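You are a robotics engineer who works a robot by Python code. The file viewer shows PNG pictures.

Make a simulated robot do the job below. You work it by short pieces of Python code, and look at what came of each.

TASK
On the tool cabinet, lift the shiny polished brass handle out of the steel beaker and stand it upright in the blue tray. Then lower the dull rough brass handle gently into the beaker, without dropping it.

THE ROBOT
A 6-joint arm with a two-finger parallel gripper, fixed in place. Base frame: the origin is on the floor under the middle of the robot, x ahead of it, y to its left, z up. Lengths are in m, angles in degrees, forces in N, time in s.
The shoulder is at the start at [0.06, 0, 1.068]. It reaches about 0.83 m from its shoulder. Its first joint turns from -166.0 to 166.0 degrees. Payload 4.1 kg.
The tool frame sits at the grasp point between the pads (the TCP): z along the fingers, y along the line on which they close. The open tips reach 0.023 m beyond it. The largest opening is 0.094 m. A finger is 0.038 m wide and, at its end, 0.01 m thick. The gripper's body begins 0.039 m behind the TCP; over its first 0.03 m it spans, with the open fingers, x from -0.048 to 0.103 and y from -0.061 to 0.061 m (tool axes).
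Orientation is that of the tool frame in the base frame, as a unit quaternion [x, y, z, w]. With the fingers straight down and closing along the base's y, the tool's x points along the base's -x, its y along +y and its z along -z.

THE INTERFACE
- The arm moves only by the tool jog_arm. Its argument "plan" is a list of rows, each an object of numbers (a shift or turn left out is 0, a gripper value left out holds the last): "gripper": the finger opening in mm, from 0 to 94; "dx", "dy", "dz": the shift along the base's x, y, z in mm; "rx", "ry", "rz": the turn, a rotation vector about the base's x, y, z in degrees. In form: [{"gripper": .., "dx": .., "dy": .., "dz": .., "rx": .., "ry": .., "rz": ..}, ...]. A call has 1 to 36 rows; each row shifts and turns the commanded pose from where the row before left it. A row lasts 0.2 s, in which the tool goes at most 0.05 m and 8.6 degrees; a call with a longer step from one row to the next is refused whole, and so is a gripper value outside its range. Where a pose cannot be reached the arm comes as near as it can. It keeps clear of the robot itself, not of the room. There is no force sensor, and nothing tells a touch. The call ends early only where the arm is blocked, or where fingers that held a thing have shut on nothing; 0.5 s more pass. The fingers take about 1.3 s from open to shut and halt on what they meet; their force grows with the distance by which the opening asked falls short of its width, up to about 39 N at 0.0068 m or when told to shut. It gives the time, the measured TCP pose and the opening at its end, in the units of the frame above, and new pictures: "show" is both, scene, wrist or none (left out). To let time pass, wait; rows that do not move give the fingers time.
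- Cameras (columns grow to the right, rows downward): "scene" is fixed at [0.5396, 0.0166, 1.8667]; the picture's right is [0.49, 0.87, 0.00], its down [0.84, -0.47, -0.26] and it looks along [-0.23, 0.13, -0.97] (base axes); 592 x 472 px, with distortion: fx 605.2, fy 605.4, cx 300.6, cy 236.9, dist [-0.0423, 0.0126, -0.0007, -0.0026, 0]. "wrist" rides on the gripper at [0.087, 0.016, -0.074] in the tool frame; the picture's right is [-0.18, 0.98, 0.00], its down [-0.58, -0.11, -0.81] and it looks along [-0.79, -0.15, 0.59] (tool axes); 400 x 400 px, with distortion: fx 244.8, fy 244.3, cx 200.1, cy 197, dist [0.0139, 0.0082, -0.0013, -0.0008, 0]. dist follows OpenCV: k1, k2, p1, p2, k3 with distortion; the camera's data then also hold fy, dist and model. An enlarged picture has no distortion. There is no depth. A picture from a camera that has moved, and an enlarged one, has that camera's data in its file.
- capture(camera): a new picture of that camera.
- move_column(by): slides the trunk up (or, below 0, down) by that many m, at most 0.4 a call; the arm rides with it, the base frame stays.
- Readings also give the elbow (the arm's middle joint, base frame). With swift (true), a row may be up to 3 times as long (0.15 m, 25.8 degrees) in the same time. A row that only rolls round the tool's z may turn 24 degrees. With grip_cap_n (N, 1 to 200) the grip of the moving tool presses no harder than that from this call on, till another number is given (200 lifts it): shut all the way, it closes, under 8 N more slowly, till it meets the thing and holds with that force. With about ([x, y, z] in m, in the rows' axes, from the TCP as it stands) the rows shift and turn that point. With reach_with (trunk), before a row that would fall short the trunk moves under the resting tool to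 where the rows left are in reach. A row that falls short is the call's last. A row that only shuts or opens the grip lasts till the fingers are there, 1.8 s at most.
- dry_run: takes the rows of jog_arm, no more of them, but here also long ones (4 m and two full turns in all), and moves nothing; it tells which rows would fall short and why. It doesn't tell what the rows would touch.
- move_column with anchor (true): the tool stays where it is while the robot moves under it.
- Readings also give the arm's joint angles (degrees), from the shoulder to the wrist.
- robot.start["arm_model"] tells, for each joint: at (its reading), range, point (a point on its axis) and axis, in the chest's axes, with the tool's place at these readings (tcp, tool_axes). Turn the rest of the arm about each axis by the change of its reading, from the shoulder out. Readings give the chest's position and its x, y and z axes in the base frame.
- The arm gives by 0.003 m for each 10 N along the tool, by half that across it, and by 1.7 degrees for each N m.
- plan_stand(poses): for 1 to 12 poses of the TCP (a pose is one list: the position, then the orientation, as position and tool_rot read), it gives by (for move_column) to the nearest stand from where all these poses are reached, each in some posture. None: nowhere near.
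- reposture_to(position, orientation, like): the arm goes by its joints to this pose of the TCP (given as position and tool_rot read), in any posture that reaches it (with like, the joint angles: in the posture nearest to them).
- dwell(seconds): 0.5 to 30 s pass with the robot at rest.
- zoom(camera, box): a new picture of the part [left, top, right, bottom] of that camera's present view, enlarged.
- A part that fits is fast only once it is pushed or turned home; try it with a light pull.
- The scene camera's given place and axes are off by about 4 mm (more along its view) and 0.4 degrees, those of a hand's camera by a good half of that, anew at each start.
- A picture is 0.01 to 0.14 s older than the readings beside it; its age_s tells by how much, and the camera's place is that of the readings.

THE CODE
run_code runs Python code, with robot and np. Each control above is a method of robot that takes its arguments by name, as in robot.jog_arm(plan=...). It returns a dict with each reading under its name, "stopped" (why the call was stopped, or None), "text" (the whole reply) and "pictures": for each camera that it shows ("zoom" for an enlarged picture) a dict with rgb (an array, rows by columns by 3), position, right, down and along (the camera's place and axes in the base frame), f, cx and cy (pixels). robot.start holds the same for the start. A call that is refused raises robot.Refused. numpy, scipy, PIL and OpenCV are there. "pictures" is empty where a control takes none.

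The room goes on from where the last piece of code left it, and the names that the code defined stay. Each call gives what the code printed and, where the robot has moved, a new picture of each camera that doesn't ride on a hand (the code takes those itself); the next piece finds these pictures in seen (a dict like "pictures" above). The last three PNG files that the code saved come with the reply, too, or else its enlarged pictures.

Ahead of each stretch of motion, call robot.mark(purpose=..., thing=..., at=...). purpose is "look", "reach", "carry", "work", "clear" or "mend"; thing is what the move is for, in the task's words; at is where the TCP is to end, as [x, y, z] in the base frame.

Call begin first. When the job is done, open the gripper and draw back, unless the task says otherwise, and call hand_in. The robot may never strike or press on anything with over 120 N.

Request:
begin()

```text
The code runs in /workdir/runs/start0.
clock: 0.0
position: [0.3079, 0.2611, 1.2225]
tool_rot: [0.0, 1.0, 0.0, 0.0]
gripper_width: 0.094
joint angles: [-46.3, -2.6, 0.0, 95.8, 0.0, 86.8, 46.3]
elbow: [0.0736, 0.0183, 1.3807]
trunk travel left (down, up): [-0.498, 0.092]
chest position: [-0.0, 0.0008, 1.0679]
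chest axes: [[1.0, 0.0, 0.0], [0.0, 1.0, -0.0001], [0.0, 0.0001, 1.0]]
at 0 s; pictures: scene
```

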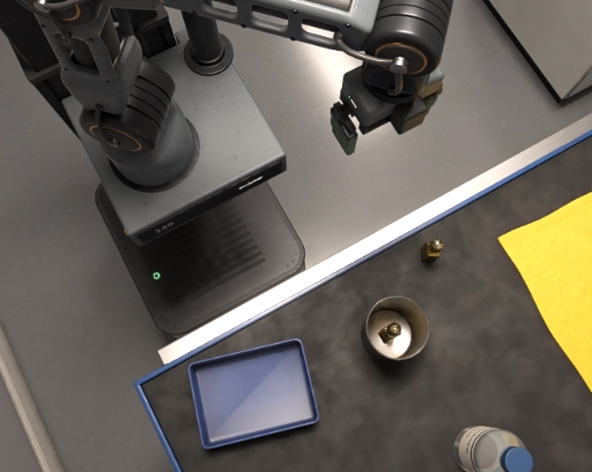

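```python
print(robot.start.keys())
for k,v in robot.start.items():
    if k!='pictures': print(k, v)
p=robot.start['pictures']['scene']
print({k:v for k,v in p.items() if k!='rgb'})
from PIL import Image
z1=robot.zoom(camera='scene',box=[350,280,445,375])
z2=robot.zoom(camera='scene',box=[400,215,470,285])
w=robot.capture(camera='wrist')
Image.fromarray(z1['pictures']['zoom']['rgb']).save('z1.png')
Image.fromarray(z2['pictures']['zoom']['rgb']).save('z2.png')
Image.fromarray(w['pictures']['wrist']['rgb']).save('w.png')
for z in (z1,z2): print({k:v for k,v in z['pictures']['zoom'].items() if k!='rgb'}, z['pictures']['zoom']['rgb'].shape)
print({k:v for k,v in w['pictures']['wrist'].items() if k!='rgb'})
```

```text
dict_keys(['stopped', 'text', 'clock', 'position', 'tool_rot', 'gripper_width', 'joint angles', 'elbow', 'trunk travel left (down, up)', 'chest position', 'chest axes', 'pictures', 'arm_model'])
stopped None
text clock: 0.0
position: [0.3079, 0.2611, 1.2225]
tool_rot: [0.0, 1.0, 0.0, 0.0]
gripper_width: 0.094
joint angles: [-46.3, -2.6, 0.0, 95.8, 0.0, 86.8, 46.3]
elbow: [0.0736, 0.0183, 1.3807]
trunk travel left (down, up): [-0.498, 0.092]
chest position: [-0.0, 0.0008, 1.0679]
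chest axes: [[1.0, 0.0, 0.0], [0.0, 1.0, -0.0001], [0.0, 0.0001, 1.0]]
clock 0.0
position [0.3079, 0.2611, 1.2225]
tool_rot [0.0, 1.0, 0.0, 0.0]
gripper_width 0.094
joint angles [-46.3, -2.6, 0.0, 95.8, 0.0, 86.8, 46.3]
elbow [0.0736, 0.0183, 1.3807]
trunk travel left (down, up) [-0.498, 0.092]
chest position [-0.0, 0.0008, 1.0679]
chest axes [[1.0, 0.0, 0.0], [0.0, 1.0, -0.0001], [0.0, 0.0001, 1.0]]
arm_model {'at': [-46.31, -2.62, 0.0, 95.77, 0.0, 86.85, 46.31], 'range': [[-164.0, 164.0], [-84.0, 118.0], [0.0, 0.0], [2.0, 147.0], [-164.0, 164.0], [-115.0, 115.0], [-172.0, 172.0]], 'point': [[0.06, -0.0001, -0.1608], [0.06, -0.0001, 0.0001], [0.0571, -0.0032, 0.0936], [0.0752, 0.0157, 0.3136], [0.1509, 0.095, 0.3438], [0.3089, 0.2603, 0.3312], [0.3089, 0.2604, 0.2612]], 'axis': [[0.0, 0.0001, -1.0], [-0.7231, 0.6907, 0.0001], [0.0, 0.0, 0.0], [-0.7231, 0.6907, 0.0001], [0.6897, 0.722, -0.0549], [-0.7231, 0.6907, 0.0001], [0.0, 0.0001, -1.0]], 'slides': [False, False, False, False, False, False, False], 'tcp': [0.3089, 0.2604, 0.1542], 'tool_axes': [[-1.0, 0.0, 0.0], [0.0, 1.0, 0.0001], [0.0, 0.0001, -1.0]]}
{'position': array([0.5396, 0.0166, 1.8667]), 'right': array([0.4865, 0.8737, 0.    ]), 'down': array([ 0.8434, -0.4696, -0.261 ]), 'along': array([-0.228 ,  0.127 , -0.9653]), 'f': 605.2, 'cx': 300.6, 'cy': 236.9, 'fy': 605.4, 'dist': array([-0.0423,  0.0126, -0.0007, -0.0026,  0.    ]), 'model': 'radial', 'age_s': 0.038}
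{'position': array([0.5396, 0.0166, 1.8667]), 'right': array([0.4865, 0.8737, 0.    ]), 'down': array([ 0.8434, -0.4696, -0.261 ]), 'along': array([-0.228 ,  0.127 , -0.9653]), 'f': 3008.7, 'cx': -188.7, 'cy': -214.7, 'age_s': 0.038} (476, 592, 3)
{'position': array([0.5396, 0.0166, 1.8667]), 'right': array([0.4865, 0.8737, 0.    ]), 'down': array([ 0.8434, -0.4696, -0.261 ]), 'along': array([-0.228 ,  0.127 , -0.9653]), 'f': 4094.5, 'cx': -617.7, 'cy': 148.7, 'age_s': 0.038} (476, 592, 3)
{'position': array([0.2201, 0.277 , 1.2955]), 'right': array([1.838e-01, 9.830e-01, 3.000e-04]), 'down': array([ 0.5823, -0.1091,  0.8056]), 'along': array([ 0.792 , -0.1479, -0.5924]), 'f': 244.8, 'cx': 200.1, 'cy': 197.0, 'fy': 244.3, 'dist': array([ 0.0139,  0.0082, -0.0013, -0.0008,  0.    ]), 'model': 'radial', 'age_s': 0.025}
at 0 s; pictures: z1.png, z2.png, w.png
```

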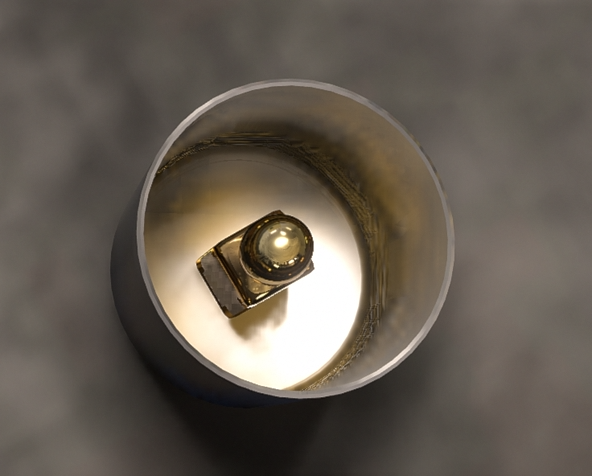

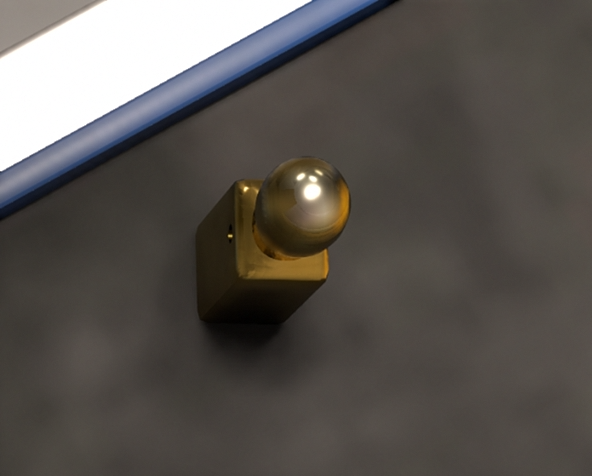

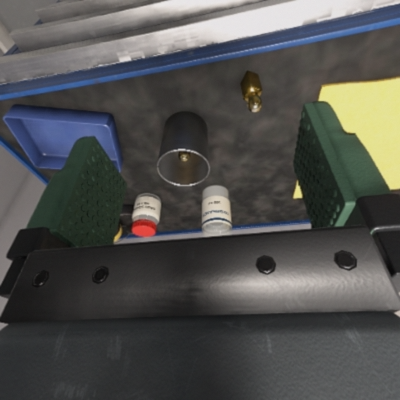

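```python
def Z(cam,box,name):
    r=robot.zoom(camera=cam,box=box)['pictures']['zoom']
    Image.fromarray(r['rgb']).save(name)
    print(name,{k:v for k,v in r.items() if k!='rgb'}, r['rgb'].shape)
    return r
S1=z1['pictures']['zoom'];S2=z2['pictures']['zoom']
W1=Z('wrist',[140,105,230,195],'w1.png')
W2=Z('wrist',[220,60,286,126],'w2.png')
W3=Z('wrist',[0,70,140,210],'w3.png')
```

```text
w1.png {'position': array([0.2201, 0.277 , 1.2955]), 'right': array([1.838e-01, 9.830e-01, 3.000e-04]), 'down': array([ 0.5823, -0.1091,  0.8056]), 'along': array([ 0.792 , -0.1479, -0.5924]), 'f': 1088.4, 'cx': 266.8, 'cy': 408.5, 'age_s': 0.025} (400, 400, 3)
w2.png {'position': array([0.2201, 0.277 , 1.2955]), 'right': array([1.838e-01, 9.830e-01, 3.000e-04]), 'down': array([ 0.5823, -0.1091,  0.8056]), 'along': array([ 0.792 , -0.1479, -0.5924]), 'f': 1487.6, 'cx': -120.6, 'cy': 829.2, 'age_s': 0.025} (400, 400, 3)
w3.png {'position': array([0.2201, 0.277 , 1.2955]), 'right': array([1.838e-01, 9.830e-01, 3.000e-04]), 'down': array([ 0.5823, -0.1091,  0.8056]), 'along': array([ 0.792 , -0.1479, -0.5924]), 'f': 702.9, 'cx': 568.6, 'cy': 362.4, 'age_s': 0.025} (400, 400, 3)
at 0 s; pictures: w1.png, w2.png, w3.png
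```

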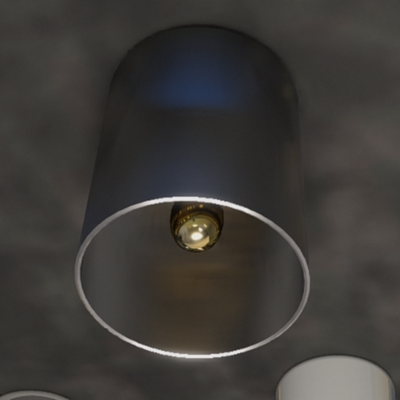

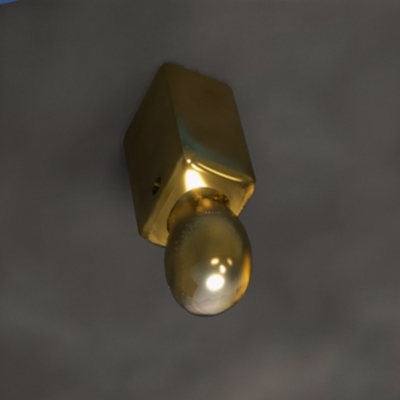

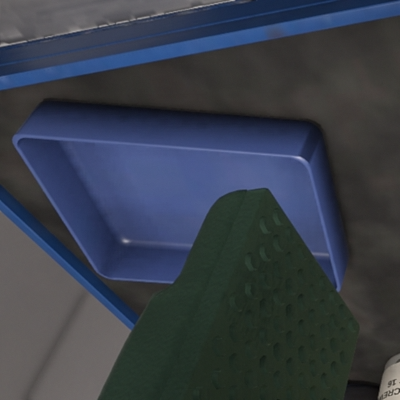

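```python
import cv2
from scipy.optimize import least_squares
from scipy.spatial.transform import Rotation as Rot
def ray(P,u,v):
    if 'dist' in P:
        K=np.array([[P['f'],0,P['cx']],[0,P['fy'],P['cy']],[0,0,1]])
        x,y=cv2.undistortPoints(np.array([[[u,v]]],float),K,np.array(P['dist'],float))[0,0]
    else:
        x=(u-P['cx'])/P['f'];y=(v-P['cy'])/P['f']
    d=x*np.array(P['right'])+y*np.array(P['down'])+np.array(P['along'])
    return np.array(P['position']),d/np.linalg.norm(d)
def proj(P,X):
    X=np.atleast_2d(X)-np.array(P['position'])
    c=np.stack([X@P['right'],X@P['down'],X@P['along']],1)
    if 'dist' in P:
        K=np.array([[P['f'],0,P['cx']],[0,P['fy'],P['cy']],[0,0,1]])
        return cv2.projectPoints(c,np.zeros(3),np.zeros(3),K,np.array(P['dist'],float))[0][:,0]
    return np.stack([P['cx']+P['f']*c[:,0]/c[:,2],P['cy']+P['f']*c[:,1]/c[:,2]],1)
def tri(*obs):
    A=np.zeros((3,3));b=np.zeros(3);rs=[]
    for P,u,v in obs:
        o,d=ray(P,u,v);M=np.eye(3)-np.outer(d,d);A+=M;b+=M@o;rs.append((o,M))
    X=np.linalg.solve(A,b)
    return X.round(4),[round(float(np.linalg.norm(M@(X-o))),4) for o,M in rs]
def onz(P,u,v,z):
    o,d=ray(P,u,v);return (o+d*(z-o[2])/d[2]).round(4)
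print('egg dull',tri((S2,303,205),(W2,208,262)))
print('egg shiny',tri((S1,281,243),(W1,197,228)))
print('rim c',tri((S1,296,239),(W1,192,277)))
print('block top corner',tri((S2,238,183),(W2,186,158)))
print('block top corner2',tri((S2,240,277),(W2,141,235)))
print('block bottom corner',tri((S2,197,232),(W2,165,63)))
print('block bottom corner2',tri((S2,200,319),(W2,124,140)))
S3=Z('scene',[175,320,335,465],'s3.png')
S4=Z('scene',[372,310,414,352],'s4.png')
W4=Z('wrist',[100,130,300,260],'w4.png')
```

```text
egg dull (array([0.441 , 0.3141, 0.9679]), [0.0034, 0.0034])
egg shiny (array([0.5198, 0.1895, 0.9755]), [0.0029, 0.0029])
rim c (array([0.5213, 0.1886, 1.0011]), [0.0025, 0.0025])
block top corner (array([0.4268, 0.3116, 0.9445]), [0.0037, 0.0037])
block top corner2 (array([0.446, 0.3  , 0.944]), [0.0035, 0.0035])
block bottom corner (array([0.4268, 0.3115, 0.8975]), [0.004, 0.004])
block bottom corner2 (array([0.4457, 0.3   , 0.8984]), [0.0037, 0.0037])
s3.png {'position': array([0.5396, 0.0166, 1.8667]), 'right': array([0.4865, 0.8737, 0.    ]), 'down': array([ 0.8434, -0.4696, -0.261 ]), 'along': array([-0.228 ,  0.127 , -0.9653]), 'f': 1966.1, 'cx': 444.2, 'cy': -270.3, 'age_s': 0.038} (476, 592, 3)
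s4.png {'position': array([0.5396, 0.0166, 1.8667]), 'right': array([0.4865, 0.8737, 0.    ]), 'down': array([ 0.8434, -0.4696, -0.261 ]), 'along': array([-0.228 ,  0.127 , -0.9653]), 'f': 6794.6, 'cx': -746.4, 'cy': -822.0, 'age_s': 0.038} (476, 592, 3)
w4.png {'position': array([0.2201, 0.277 , 1.2955]), 'right': array([1.838e-01, 9.830e-01, 3.000e-04]), 'down': array([ 0.5823, -0.1091,  0.8056]), 'along': array([ 0.792 , -0.1479, -0.5924]), 'f': 490.8, 'cx': 199.9, 'cy': 203.8, 'age_s': 0.025} (400, 400, 3)
at 0 s; pictures: s3.png, s4.png, w4.png
```

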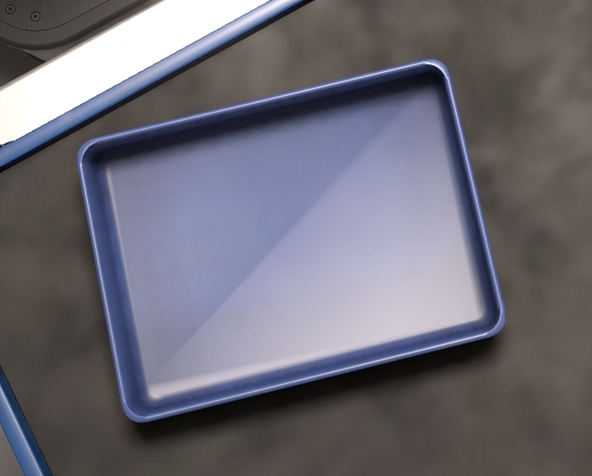

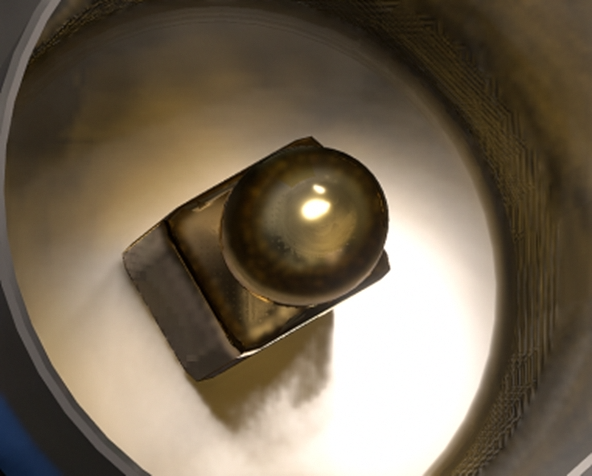

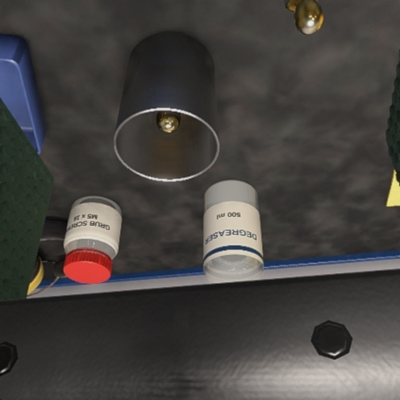

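```python
G1=Z('scene',[315,55,455,165],'g1.png')
G2=Z('wrist',[0,120,160,280],'g2.png')
G3=Z('wrist',[250,90,400,240],'g3.png')
W0=w['pictures']['wrist'];S0=robot.start['pictures']['scene']
```

```text
g1.png {'position': array([0.5396, 0.0166, 1.8667]), 'right': array([0.4865, 0.8737, 0.    ]), 'down': array([ 0.8434, -0.4696, -0.261 ]), 'along': array([-0.228 ,  0.127 , -0.9653]), 'f': 2534.7, 'cx': -60.6, 'cy': 771.9, 'age_s': 0.038} (476, 592, 3)
g2.png {'position': array([0.2201, 0.277 , 1.2955]), 'right': array([1.838e-01, 9.830e-01, 3.000e-04]), 'down': array([ 0.5823, -0.1091,  0.8056]), 'along': array([ 0.792 , -0.1479, -0.5924]), 'f': 611.9, 'cx': 496.4, 'cy': 192.2, 'age_s': 0.025} (400, 400, 3)
g3.png {'position': array([0.2201, 0.277 , 1.2955]), 'right': array([1.838e-01, 9.830e-01, 3.000e-04]), 'down': array([ 0.5823, -0.1091,  0.8056]), 'along': array([ 0.792 , -0.1479, -0.5924]), 'f': 653.9, 'cx': -130.6, 'cy': 284.9, 'age_s': 0.025} (400, 400, 3)
at 0 s; pictures: g1.png, g2.png, g3.png
```

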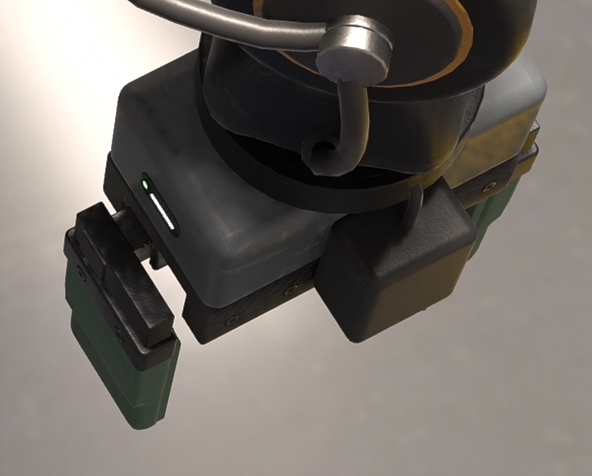

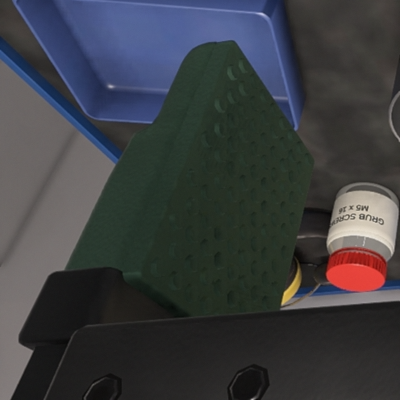

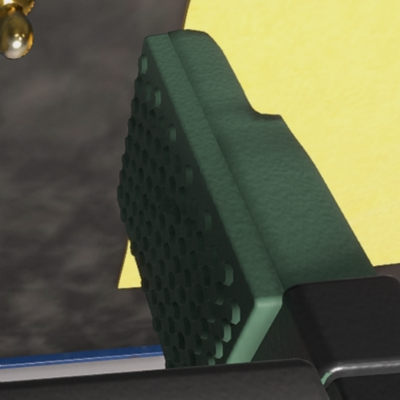

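```python
from scipy.ndimage import map_coordinates, gaussian_filter
def gray(P): return P['rgb'].astype(float).mean(2)
def ridge_pts(P,ell,n=72,w=9):
    cx,cy,a,b,th=ell; g=gaussian_filter(P['rgb'][...,2].astype(float),1.0); out=[]
    for t in np.linspace(0,2*np.pi,n,endpoint=False):
        p=np.array([a*np.cos(t),b*np.sin(t)]);nn=np.array([b*np.cos(t),a*np.sin(t)]);nn/=np.linalg.norm(nn)
        R=np.array([[np.cos(th),-np.sin(th)],[np.sin(th),np.cos(th)]]);p=R@p+[cx,cy];nn=R@nn
        s=np.linspace(-w,w,8*w+1);q=p[None]+s[:,None]*nn
        if q.min()<1 or q[:,0].max()>g.shape[1]-2 or q[:,1].max()>g.shape[0]-2: continue
        v=map_coordinates(g,[q[:,1],q[:,0]],order=1);i=v.argmax()
        if v[i]-max(v[0],v[-1])>12: out.append(q[i])
    return np.array(out)
rS=ridge_pts(S1,(296,239,156,156,0));rW=ridge_pts(W1,(192.5,277,115,79,0.08))
print(len(rS),len(rW))
def circ_on(P,pts,z):
    X=np.array([onz(P,u,v,z)[:2] for u,v in pts])
    r=least_squares(lambda p:np.linalg.norm(X-p[:2],axis=1)-p[2],[*X.mean(0),0.04],loss='soft_l1',f_scale=0.0003)
    return r.x.round(4),round(float(np.median(abs(r.fun))),5)
for z in (0.99,0.995,1.0,1.005,1.01): print(z,circ_on(S1,rS,z),circ_on(W1,rW,z))
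for z in (0.97,0.975,0.98): print(z,onz(S4,305,226,z),onz(W1,197,226,z))
print('block',[onz(S4,u,v,0.95) for u,v in [(168,215),(310,137),(390,265),(243,355)]])
print('dull block',[onz(S2,u,v,0.944) for u,v in [(236,181),(238,279),(329,279)]])
print('tray',[onz(S3,u,v,0.93) for u,v in [(75,143),(445,55),(510,333),(125,425)]])
print(tri((S3,440,65),(W3,306,162)),tri((S3,83,147),(W3,15,138)),tri((S3,128,417),(W3,103,277)))
def rows_to(d,rz=0,n=None,grip=None,g0=None,vmax=42):
    d=np.array(d,float)*1000
    if n is None: n=max(2,int(np.ceil(max(np.linalg.norm(d)/vmax,abs(rz)/7.5)*1.5)))
    t=np.linspace(0,1,n+1);s=3*t**2-2*t**3;out=[]
    for i in range(n):
        k=s[i+1]-s[i];r=dict(dx=float(d[0]*k),dy=float(d[1]*k),dz=float(d[2]*k),rz=float(rz*k))
        if grip is not None: r['gripper']=grip
        out.append(r)
    return out
p0=np.array(robot.start['position'])
plan=rows_to(np.array([0.5205,0.191,1.07])-p0,grip=36)
print(robot.dry_run(plan=plan+[dict(dz=-100),dict(dz=120),dict(dx=-60,dy=-220),dict(dz=-120)])['text'])
```

```text
55 72
0.99 (array([0.5192, 0.1887, 0.0449]), 0.00027) (array([0.5382, 0.1869, 0.0469]), 0.00019)
0.995 (array([0.5193, 0.1877, 0.0446]), 0.00027) (array([0.533 , 0.1884, 0.0462]), 0.00019)
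1.0 (array([0.5194, 0.1867, 0.0444]), 0.00027) (array([0.5278, 0.1898, 0.0454]), 0.00017)
1.005 (array([0.5195, 0.1858, 0.0441]), 0.00026) (array([0.5226, 0.1913, 0.0446]), 0.00019)
1.01 (array([0.5197, 0.1848, 0.0439]), 0.00025) (array([0.5174, 0.1928, 0.0439]), 0.00017)
0.97 [0.5194 0.1858 0.97  ] [0.5255 0.1908 0.97  ]
0.975 [0.5195 0.1849 0.975 ] [0.5208 0.1921 0.975 ]
0.98 [0.5196 0.1839 0.98  ] [0.5161 0.1935 0.98  ]
block [array([0.5088, 0.1743, 0.95  ]), array([0.5091, 0.1964, 0.95  ]), array([0.5289, 0.1968, 0.95  ]), array([0.5296, 0.1734, 0.95  ])]
dull block [array([0.4252, 0.308 , 0.944 ]), array([0.4453, 0.2958, 0.944 ]), array([0.4556, 0.3142, 0.944 ])]
tray [array([ 0.4092, -0.1081,  0.93  ]), array([0.4576, 0.0627, 0.93  ]), array([0.5818, 0.0275, 0.93  ]), array([ 0.5319, -0.1436,  0.93  ])]
(array([0.4632, 0.061 , 0.9335]), [0.0036, 0.0036]) (array([ 0.4151, -0.1036,  0.9329]), [0.0026, 0.0026]) (array([ 0.5322, -0.1379,  0.9335]), [0.0036, 0.0036])
every row is in reach
at 0 s; pictures: scene
```

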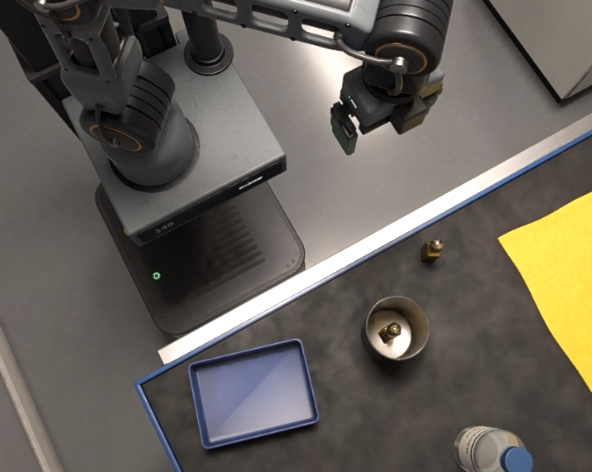

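```python
robot.mark(purpose='reach',thing='shiny polished brass handle',at=[0.520,0.190,0.977])
cmd=np.array([0.520,0.190,1.06])
r=robot.jog_arm(plan=rows_to(cmd-p0,grip=36),show='wrist')
print(r['text'])
WA=r['pictures']['wrist'];Image.fromarray(WA['rgb']).resize((800,800),Image.LANCZOS).save('wa.png')
print({k:v for k,v in WA.items() if k!='rgb'})
print(proj(WA,[0.52,0.19,0.975]))
```

```text
clock: 2.4
position: [0.5205, 0.191, 1.0585]
tool_rot: [0.001, 1.0, -0.003, 0.0]
gripper_width: 0.0358
joint angles: [-22.4, 26.8, 0.0, 85.4, -0.2, 67.9, 22.5]
elbow: [0.2194, 0.0658, 1.3285]
joints allow a turn about the tool's z of: [150.0, -190.0]
trunk travel left (down, up): [-0.498, 0.092]
chest position: [-0.0, 0.0008, 1.0679]
chest axes: [[1.0, 0.0, 0.0], [0.0, 1.0, -0.0001], [0.0, 0.0001, 1.0]]
{'position': array([0.4335, 0.2063, 1.1337]), 'right': array([ 0.1827,  0.9831, -0.0048]), 'down': array([ 0.5829, -0.1045,  0.8058]), 'along': array([ 0.7917, -0.15  , -0.5922]), 'f': 244.8, 'cx': 200.1, 'cy': 197.0, 'fy': 244.3, 'dist': array([ 0.0139,  0.0082, -0.0013, -0.0008,  0.    ]), 'model': 'radial', 'age_s': 0.029}
[[200.86503484  84.20237389]]
at 2 s; pictures: scene, wa.png
```

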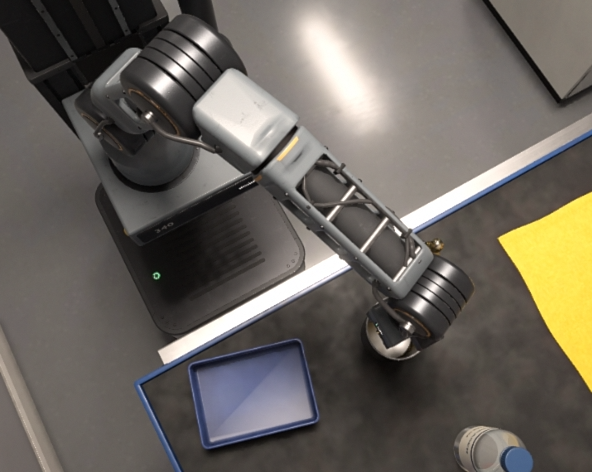

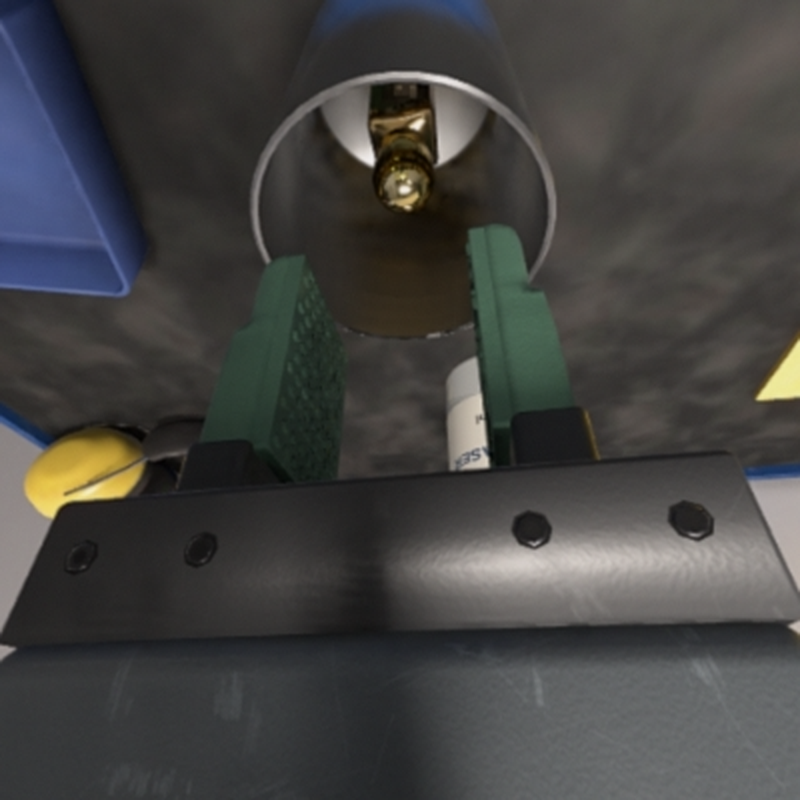

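```python
A1=Z('wrist',[115,20,290,195],'a1.png')
A2=Z('wrist',[165,38,239,112],'a2.png')
def overlay(P,ptsets,name,scale=2):
    im=cv2.resize(P['rgb'],None,fx=scale,fy=scale,interpolation=cv2.INTER_CUBIC).copy()
    for pts,col in ptsets:
        for u,v in proj(P,pts):
            if abs(u)<5000 and abs(v)<5000: cv2.circle(im,(int(round((u+.5)*scale-.5)),int(round((v+.5)*scale-.5))),2,col,-1)
    Image.fromarray(im).save(name)
def circle(c,r,n=60):
    t=np.linspace(0,2*np.pi,n,endpoint=False);return np.stack([c[0]+r*np.cos(t),c[1]+r*np.sin(t),0*t+c[2]],1)
def toolpts(r,pts): return Rot.from_quat(r['tool_rot']).apply(pts)+np.array(r['position'])
def fingerpts(wd):
    o=[]
    for s in(-1,1):
        for x in np.linspace(-.019,.019,9): o.append([x,s*wd/2,.023])
        for z in np.linspace(-.027,.023,11): o+= [[.019,s*wd/2,z],[-.019,s*wd/2,z]]
    return np.array(o)
rA=r
overlay(A1,[(circle([0.52,0.192,1.007],0.0443),(255,0,0)),(toolpts(r,fingerpts(0.0358)),(255,255,0))],'a1.png')
overlay(A2,[([[0.52,0.192,0.975]],(255,0,0))],'a2.png')
```

```text
a1.png {'position': array([0.4335, 0.2063, 1.1337]), 'right': array([ 0.1827,  0.9831, -0.0048]), 'down': array([ 0.5829, -0.1045,  0.8058]), 'along': array([ 0.7917, -0.15  , -0.5922]), 'f': 560.7, 'cx': 194.2, 'cy': 402.8, 'age_s': 0.029} (400, 400, 3)
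a2.png {'position': array([0.4335, 0.2063, 1.1337]), 'right': array([ 0.1827,  0.9831, -0.0048]), 'down': array([ 0.5829, -0.1045,  0.8058]), 'along': array([ 0.7917, -0.15  , -0.5922]), 'f': 1326.5, 'cx': 189.5, 'cy': 857.2, 'age_s': 0.029} (400, 400, 3)
at 2 s; pictures: a1.png, a2.png
```

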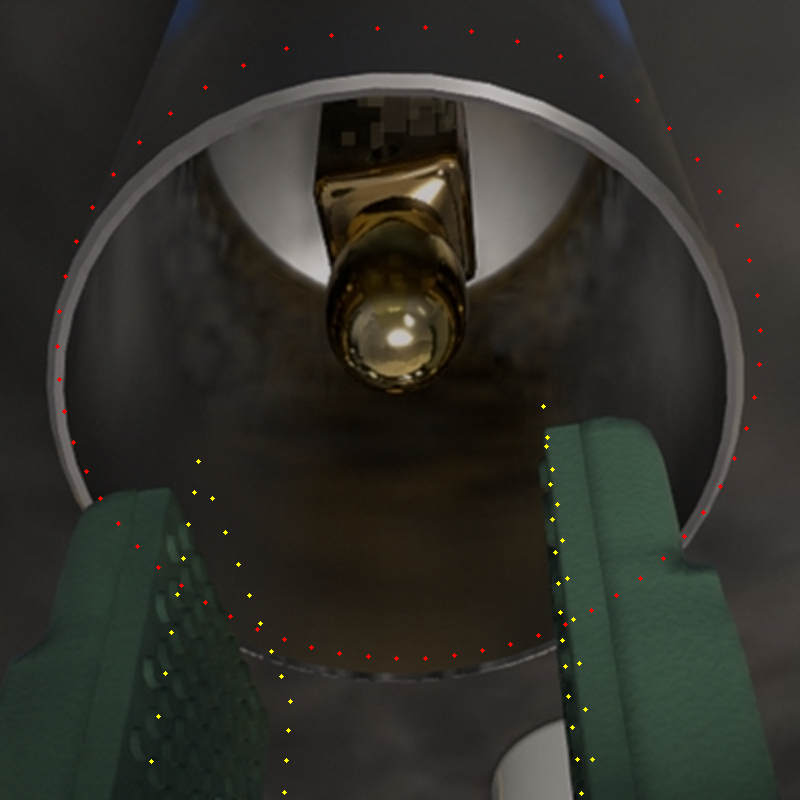

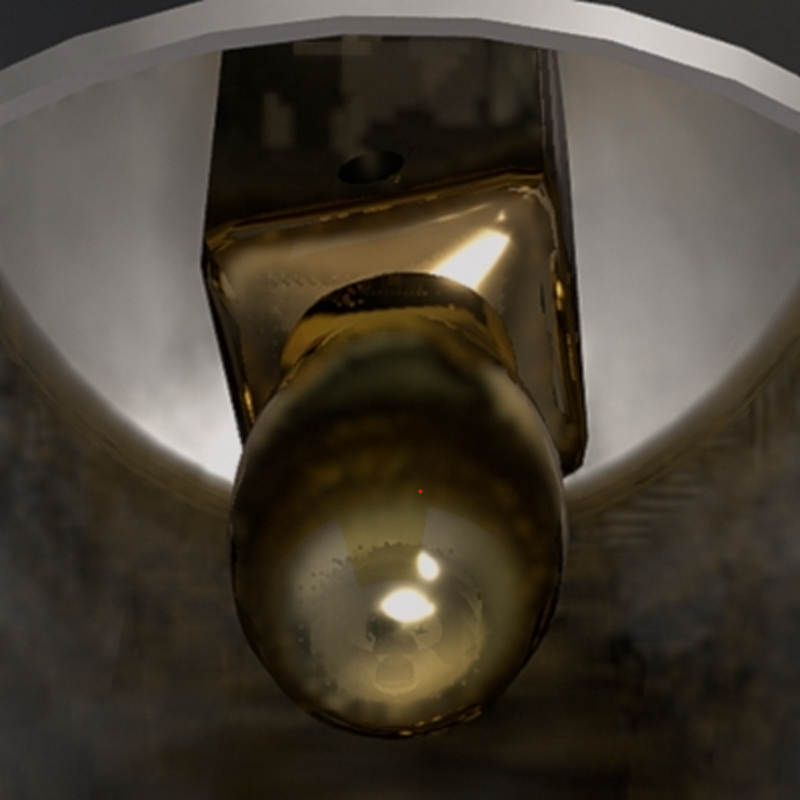

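```python
rA1=ridge_pts(A1,(198,189.5,170,148.5,0),w=8)
rA1=np.array([p for p in rA1 if p[1]<245 or (125<p[0]<270)])
for z in (1.0,1.005,1.01): print(z,circ_on(A1,rA1,z),circ_on(W1,rW,z))
print('egg wrist only',tri((A2,198.5,264),(W1,197,225)))
def adj(P,e):
    Q=dict(P);B=np.stack([P['right'],P['down'],P['along']],1)
    U,_,Vt=np.linalg.svd(B);B=U@Vt
    Q['position']=np.array(P['position'])+B@e[:3];B2=B@Rot.from_rotvec(e[3:6]).as_matrix()
    Q['right'],Q['down'],Q['along']=B2.T;return Q
def onz_(P,u,v,z):
    o,d=ray(P,u,v);return o+d*(z-o[2])/d[2]
def rimres(P,pts,c):
    X=np.array([onz_(P,u,v,c[2])[:2] for u,v in pts]);return np.linalg.norm(X-c[:2],axis=1)-c[3]
def rayres(P,u,v,X):
    o,d=ray(P,u,v);return np.cross(X-o,d)
pobs=[[('s',S4,305,226),('w',W1,197,225),('w',A2,198.5,264)],
 [('s',S2,303,206),('w',W2,208,261)],
 [('s',S2,238,183),('w',W2,186,158)],[('s',S2,240,277),('w',W2,141,235)],
 [('s',S2,197,232),('w',W2,165,63)],[('s',S2,200,319),('w',W2,124,140)],
 [('s',S2,327,276),('w',W2,208,258)],
 [('s',S3,440,65),('w',W3,306,162)],[('s',S3,83,147),('w',W3,15,138)],[('s',S3,128,417),('w',W3,103,277)],
 [('s',S3,500,329),('w',WA,63,146)],
 [('s',S4,168,215),('w',A2,103,118)],[('s',S4,310,139),('w',A2,271,88)]]
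pobs.pop(6)
def F(p):
    es,ew,c=p[:6],p[6:12],p[12:16];X=p[16:].reshape(-1,3)
    o=[es[:3]/[.003,.003,.006],es[3:]/np.radians(.3),ew[:3]/.0018,ew[3:]/np.radians(.18)]
    o+=[rimres(adj(S1,es),rS,c)/.001,rimres(adj(W1,ew),rW,c)/.002,rimres(adj(A1,ew),rA1,c)/.001]
    for x,ob in zip(X,pobs):
        for k,P,u,v in ob: o.append(rayres(adj(P,es if k=='s' else ew),u,v,x)/.0007)
    return np.concatenate(o)
x0=np.concatenate([np.zeros(12),[.52,.19,1.006,.044],np.concatenate([tri(*[o[1:] for o in ob])[0] for ob in pobs])])
sol=least_squares(F,x0,x_scale=0.001,max_nfev=15);p=sol.x
np.set_printoptions(suppress=True,precision=4)
print(p[:3],np.degrees(p[3:6]),p[6:9],np.degrees(p[9:12]),p[12:16]);print(p[16:].reshape(-1,3),sol.cost)
es,ew=p[:6],p[6:12]
overlay(adj(A1,ew),[(circle(p[12:15],p[15]),(255,0,0)),(toolpts(r,fingerpts(0.0358)),(255,255,0))],'a1.png')
A3=Z('wrist',[85,90,305,310],'a3.png')
overlay(adj(A3,ew),[(toolpts(r,fingerpts(0.0358)),(255,255,0))],'a3.png')
```

```text
1.0 (array([0.5297, 0.189 , 0.0466]), 0.00024) (array([0.5278, 0.1898, 0.0454]), 0.00017)
1.005 (array([0.5261, 0.1897, 0.0449]), 0.00021) (array([0.5226, 0.1913, 0.0446]), 0.00019)
1.01 (array([0.5226, 0.1903, 0.0431]), 0.0002) (array([0.5174, 0.1928, 0.0439]), 0.00017)
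egg wrist only (array([0.5261, 0.19  , 0.9685]), [0.0006, 0.0006])
[ 0.0003  0.0011 -0.0092] [-0.1119  0.2864 -0.0494] [ 0.0002 -0.0009 -0.0001] [-0.4008 -0.2014 -0.1212] [0.5262 0.189  1.0047 0.0448]
[[ 0.5259  0.189   0.971 ]
 [ 0.4462  0.3162  0.9648]
 [ 0.4317  0.3135  0.9421]
 [ 0.4511  0.3017  0.9418]
 [ 0.4318  0.3132  0.895 ]
 [ 0.4508  0.3015  0.8962]
 [ 0.4675  0.0607  0.9339]
 [ 0.4189 -0.1044  0.9342]
 [ 0.5367 -0.1394  0.9351]
 [ 0.5853  0.0261  0.934 ]
 [ 0.5154  0.1778  0.9479]
 [ 0.516   0.2004  0.9468]] 20.95935111865929
a3.png {'position': array([0.4335, 0.2063, 1.1337]), 'right': array([ 0.1827,  0.9831, -0.0048]), 'down': array([ 0.5829, -0.1045,  0.8058]), 'along': array([ 0.7917, -0.15  , -0.5922]), 'f': 445.6, 'cx': 208.9, 'cy': 194.1, 'age_s': 0.029} (400, 400, 3)
at 2 s; pictures: a1.png, a3.png
```

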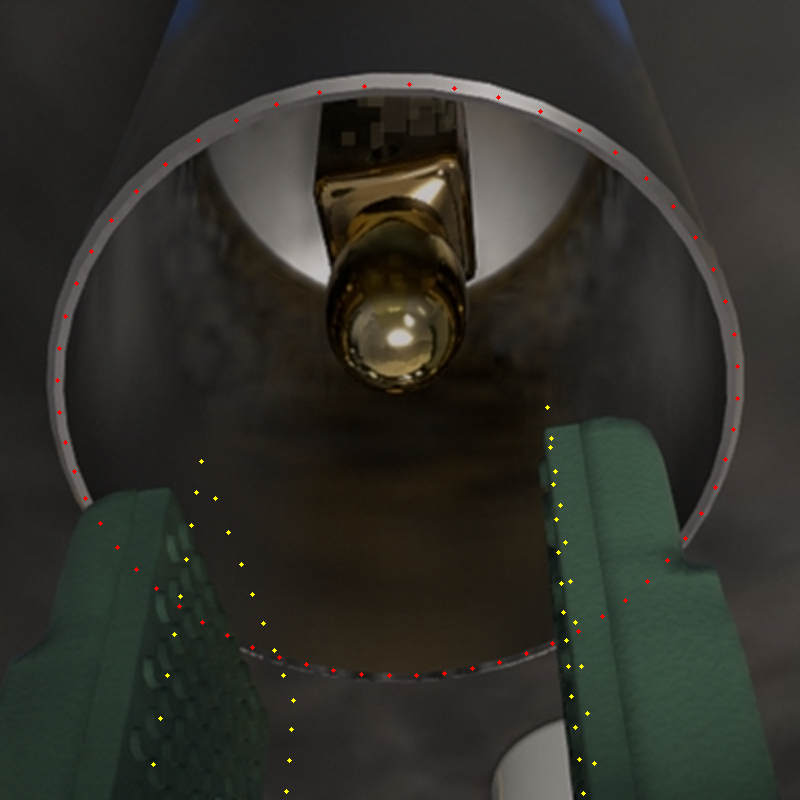

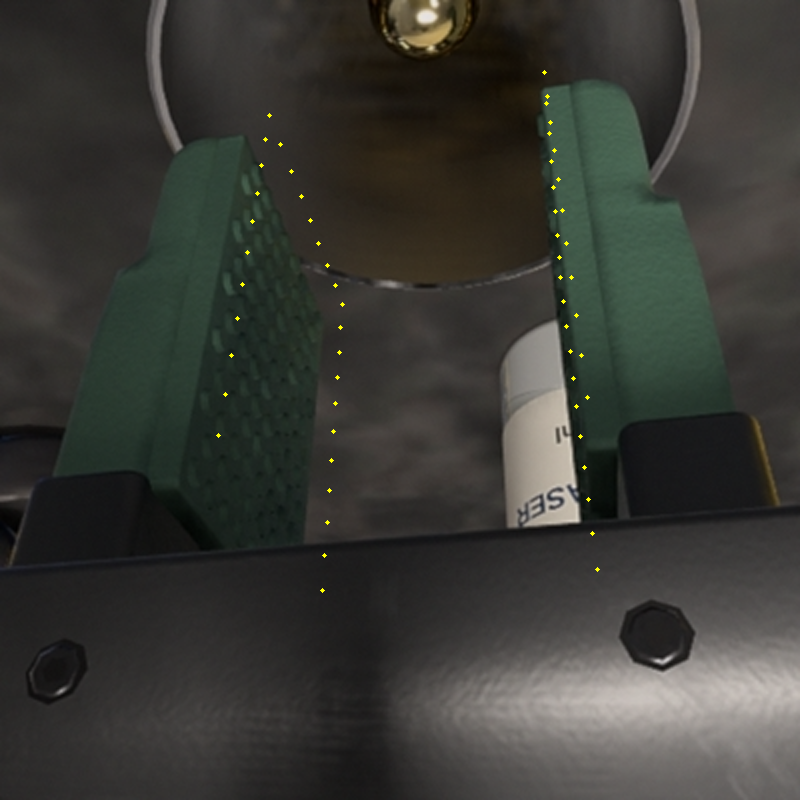

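```python
def ss(t): t=np.clip(t,0,1);return 3*t**2-2*t**3
def path_rows(pts,yaws=None,grips=None):
    out=[]
    for i in range(1,len(pts)):
        d=(np.array(pts[i])-pts[i-1])*1000;r=dict(dx=float(d[0]),dy=float(d[1]),dz=float(d[2]))
        if yaws is not None: r['rz']=float(yaws[i]-yaws[i-1])
        if grips is not None and grips[i] is not None: r['gripper']=float(grips[i])
        out.append(r)
    return out
tgt=np.array([0.525,0.190,0.978])
t=np.linspace(0,1,8)
pts=np.stack([cmd[0]+(tgt[0]-cmd[0])*ss(t/.4),cmd[1]+(tgt[1]-cmd[1])*ss(t/.4),cmd[2]+(tgt[2]-cmd[2])*ss(t)],1)
robot.mark(purpose='reach',thing='shiny polished brass handle',at=tgt.tolist())
r=robot.jog_arm(plan=path_rows(pts),show='wrist');cmd=tgt.copy()
print(r['text']);rB=r
WB=r['pictures']['wrist'];Image.fromarray(WB['rgb']).resize((800,800),Image.LANCZOS).save('wb.png')
B1=Z('wrist',[110,90,290,270],'b1.png')
```

```text
clock: 4.1
position: [0.527, 0.1897, 0.9777]
tool_rot: [0.001, 1.0, -0.003, 0.001]
gripper_width: 0.0358
joint angles: [-22.1, 33.2, 0.0, 90.0, -0.3, 56.9, 22.2]
elbow: [0.2476, 0.0787, 1.3069]
joints allow a turn about the tool's z of: [150.0, -190.0]
trunk travel left (down, up): [-0.498, 0.092]
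chest position: [-0.0, 0.0008, 1.0679]
chest axes: [[1.0, 0.0, 0.0], [0.0, 1.0, -0.0001], [0.0, 0.0001, 1.0]]
b1.png {'position': array([0.4386, 0.206 , 1.0522]), 'right': array([ 0.1838,  0.9829, -0.0038]), 'down': array([ 0.5807, -0.1056,  0.8073]), 'along': array([ 0.7931, -0.1506, -0.5902]), 'f': 544.4, 'cx': 199.9, 'cy': 237.2, 'age_s': 0.041} (400, 400, 3)
at 4 s; pictures: scene, wb.png, b1.png
```

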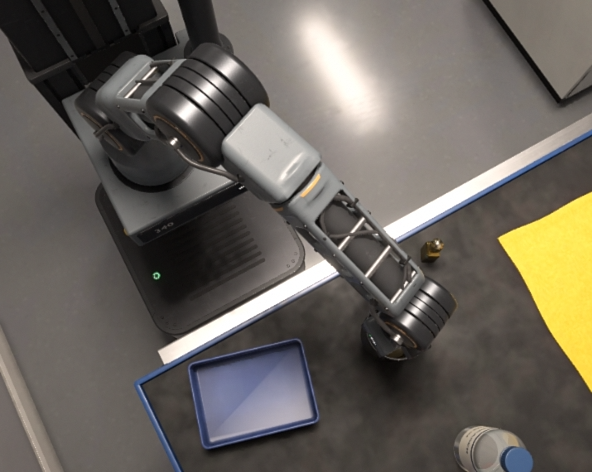

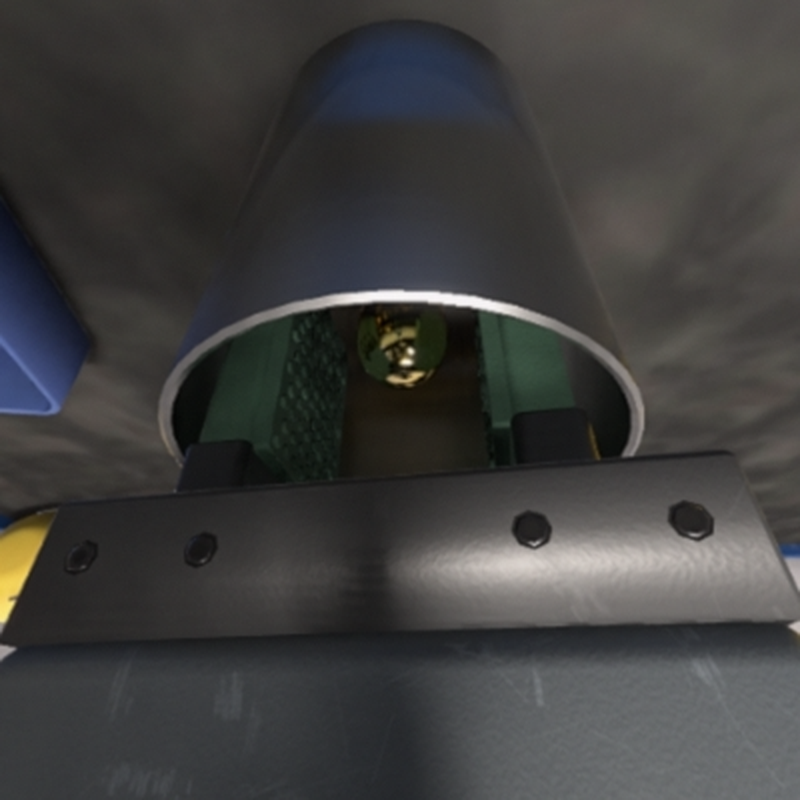

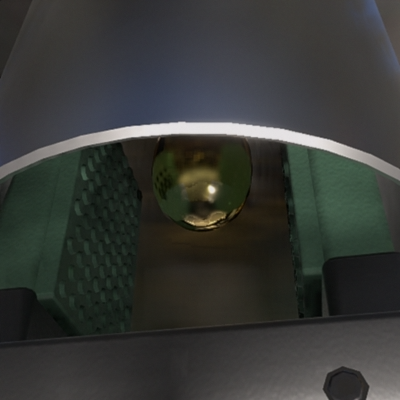

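```python
B2=Z('wrist',[135,0,275,140],'b2.png')
B3=Z('wrist',[70,100,330,300],'b3.png')
overlay(adj(B2,ew),[(circle([.5262,.189,.895],.046),(255,0,0)),(circle([.5262,.189,.900],.046),(0,255,0))],'b2.png')
overlay(adj(B3,ew),[(circle(p[12:15],p[15]),(255,0,0))],'b3.png')
print(tri((adj(B1,ew),201,172),(adj(A2,ew),198.5,264)))
robot.mark(purpose='reach',thing='shiny polished brass handle',at=cmd.tolist())
r=robot.jog_arm(plan=[dict(gripper=0)],show='wrist');print(r['text']);rG=r
Image.fromarray(r['pictures']['wrist']['rgb']).resize((800,800),Image.LANCZOS).save('wc.png')
```

```text
b2.png {'position': array([0.4386, 0.206 , 1.0522]), 'right': array([ 0.1838,  0.9829, -0.0038]), 'down': array([ 0.5807, -0.1056,  0.8073]), 'along': array([ 0.7931, -0.1506, -0.5902]), 'f': 701.6, 'cx': 185.8, 'cy': 560.1, 'age_s': 0.041} (400, 400, 3)
b3.png {'position': array([0.4386, 0.206 , 1.0522]), 'right': array([ 0.1838,  0.9829, -0.0038]), 'down': array([ 0.5807, -0.1056,  0.8073]), 'along': array([ 0.7931, -0.1506, -0.5902]), 'f': 378.4, 'cx': 199.8, 'cy': 195.1, 'age_s': 0.041} (400, 400, 3)
(array([0.5258, 0.1891, 0.9693]), [0.0002, 0.0002])
clock: 4.9
position: [0.527, 0.1898, 0.9776]
tool_rot: [0.001, 1.0, -0.004, 0.001]
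gripper_width: 0.0217
joint angles: [-22.1, 33.3, 0.0, 89.9, -0.3, 56.9, 22.3]
elbow: [0.2476, 0.0787, 1.3069]
joints allow a turn about the tool's z of: [150.0, -190.0]
trunk travel left (down, up): [-0.498, 0.092]
chest position: [-0.0, 0.0008, 1.0679]
chest axes: [[1.0, 0.0, 0.0], [0.0, 1.0, -0.0001], [0.0, 0.0001, 1.0]]
at 5 s; pictures: scene, b2.png, b3.png, wc.png
```

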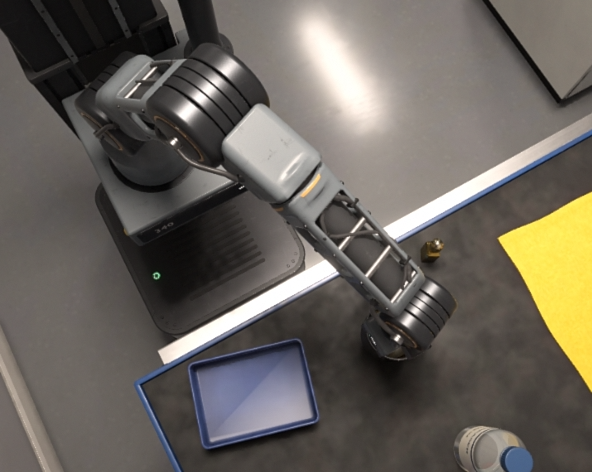

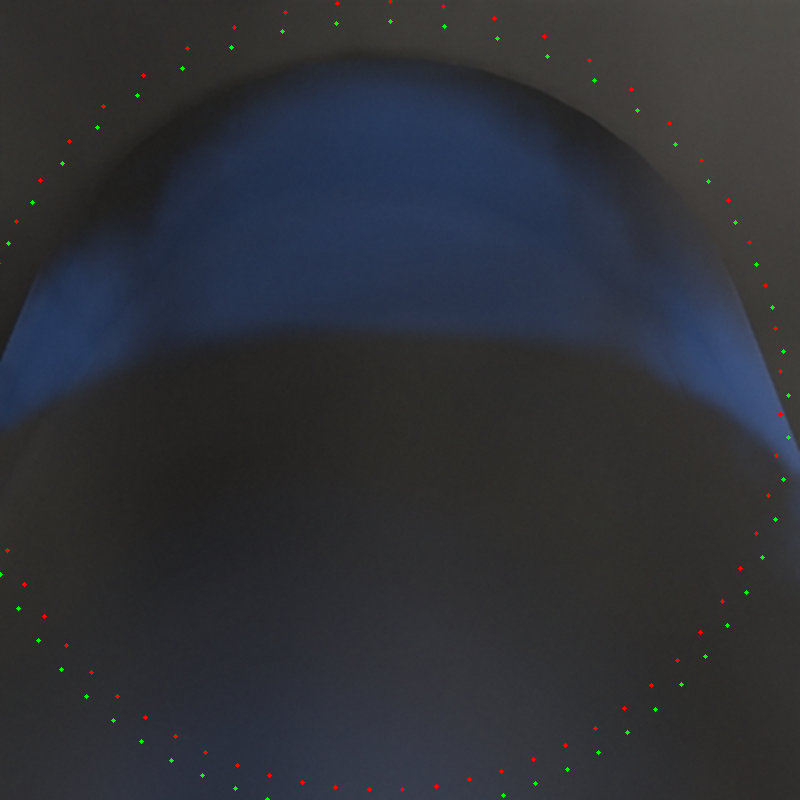

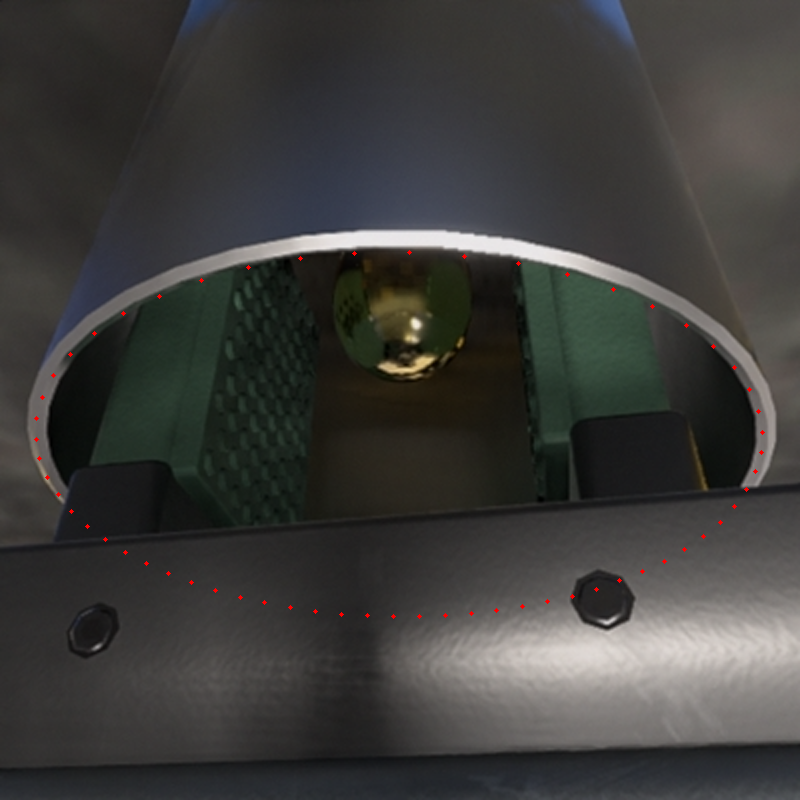

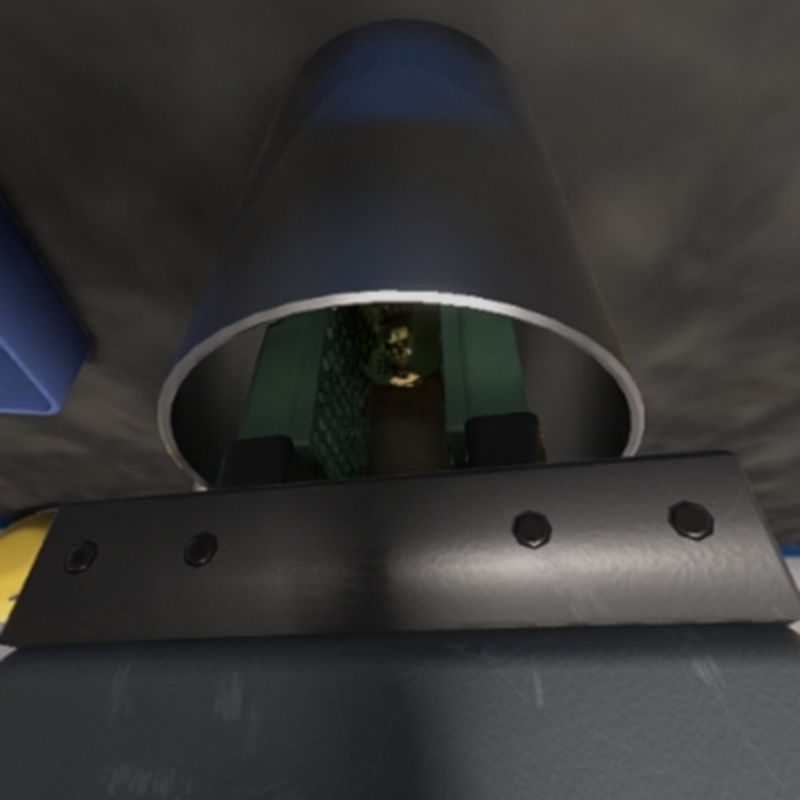

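```python
def arc(a,b,ztop,n,up=(0,.4),lat=(.32,.82),dn=(.62,1)):
    t=np.linspace(0,1,n+1);f=lambda w:ss((t-w[0])/(w[1]-w[0]))
    s=f(lat)
    return np.stack([a[0]+(b[0]-a[0])*s,a[1]+(b[1]-a[1])*s,a[2]+(ztop-a[2])*f(up)+(b[2]-ztop)*f(dn)],1),s
tgt=np.array([0.501,-0.039,0.992])
pts,s=arc(cmd,tgt,1.118,20)
print(pts)
robot.mark(purpose='carry',thing='shiny polished brass handle',at=[0.501,-0.039,0.975])
r=robot.jog_arm(plan=path_rows(pts),show='wrist');cmd=tgt.copy();print(r['text']);rC=r
WC=r['pictures']['wrist'];Image.fromarray(WC['rgb']).resize((800,800),Image.LANCZOS).save('wc.png')
C1=Z('wrist',[130,50,280,200],'c1.png')
C2=Z('scene',[175,320,335,465],'c2.png')
```

```text
[[ 0.525   0.19    0.978 ]
 [ 0.525   0.19    0.984 ]
 [ 0.525   0.19    0.9999]
 [ 0.525   0.19    1.0223]
 [ 0.525   0.19    1.048 ]
 [ 0.525   0.19    1.0737]
 [ 0.525   0.19    1.0961]
 [ 0.5248  0.1876  1.112 ]
 [ 0.5234  0.1743  1.118 ]
 [ 0.521   0.1516  1.118 ]
 [ 0.5179  0.1223  1.118 ]
 [ 0.5144  0.0892  1.118 ]
 [ 0.5109  0.055   1.118 ]
 [ 0.5074  0.0224  1.1158]
 [ 0.5045 -0.0058  1.1036]
 [ 0.5023 -0.0268  1.0839]
 [ 0.5011 -0.0379  1.06  ]
 [ 0.501  -0.039   1.0354]
 [ 0.501  -0.039   1.0136]
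 [ 0.501  -0.039   0.998 ]
 [ 0.501  -0.039   0.992 ]]
clock: 9.3
position: [0.5034, -0.0385, 0.9912]
tool_rot: [0.001, 1.0, -0.003, 0.001]
gripper_width: 0.0217
joint angles: [5.0, 22.7, 0.0, 104.3, -0.3, 53.0, -4.8]
elbow: [0.2132, -0.0133, 1.3402]
joints allow a turn about the tool's z of: [170.0, -160.0]
trunk travel left (down, up): [-0.498, 0.092]
chest position: [0.0002, 0.0007, 1.0679]
chest axes: [[1.0, 0.0, -0.0002], [0.0, 1.0, 0.0], [0.0002, 0.0, 1.0]]
c1.png {'position': array([ 0.4164, -0.0224,  1.0647]), 'right': array([ 0.1844,  0.9828, -0.0041]), 'down': array([ 0.5825, -0.1059,  0.8058]), 'along': array([ 0.7916, -0.151 , -0.5921]), 'f': 653.5, 'cx': 186.8, 'cy': 390.9, 'age_s': 0.048} (400, 400, 3)
c2.png {'position': array([0.5396, 0.0166, 1.8667]), 'right': array([0.4865, 0.8737, 0.    ]), 'down': array([ 0.8434, -0.4696, -0.261 ]), 'along': array([-0.228 ,  0.127 , -0.9653]), 'f': 1966.1, 'cx': 444.2, 'cy': -270.3, 'age_s': 0.028} (476, 592, 3)
at 9 s; pictures: scene, wc.png, c1.png, c2.png
```

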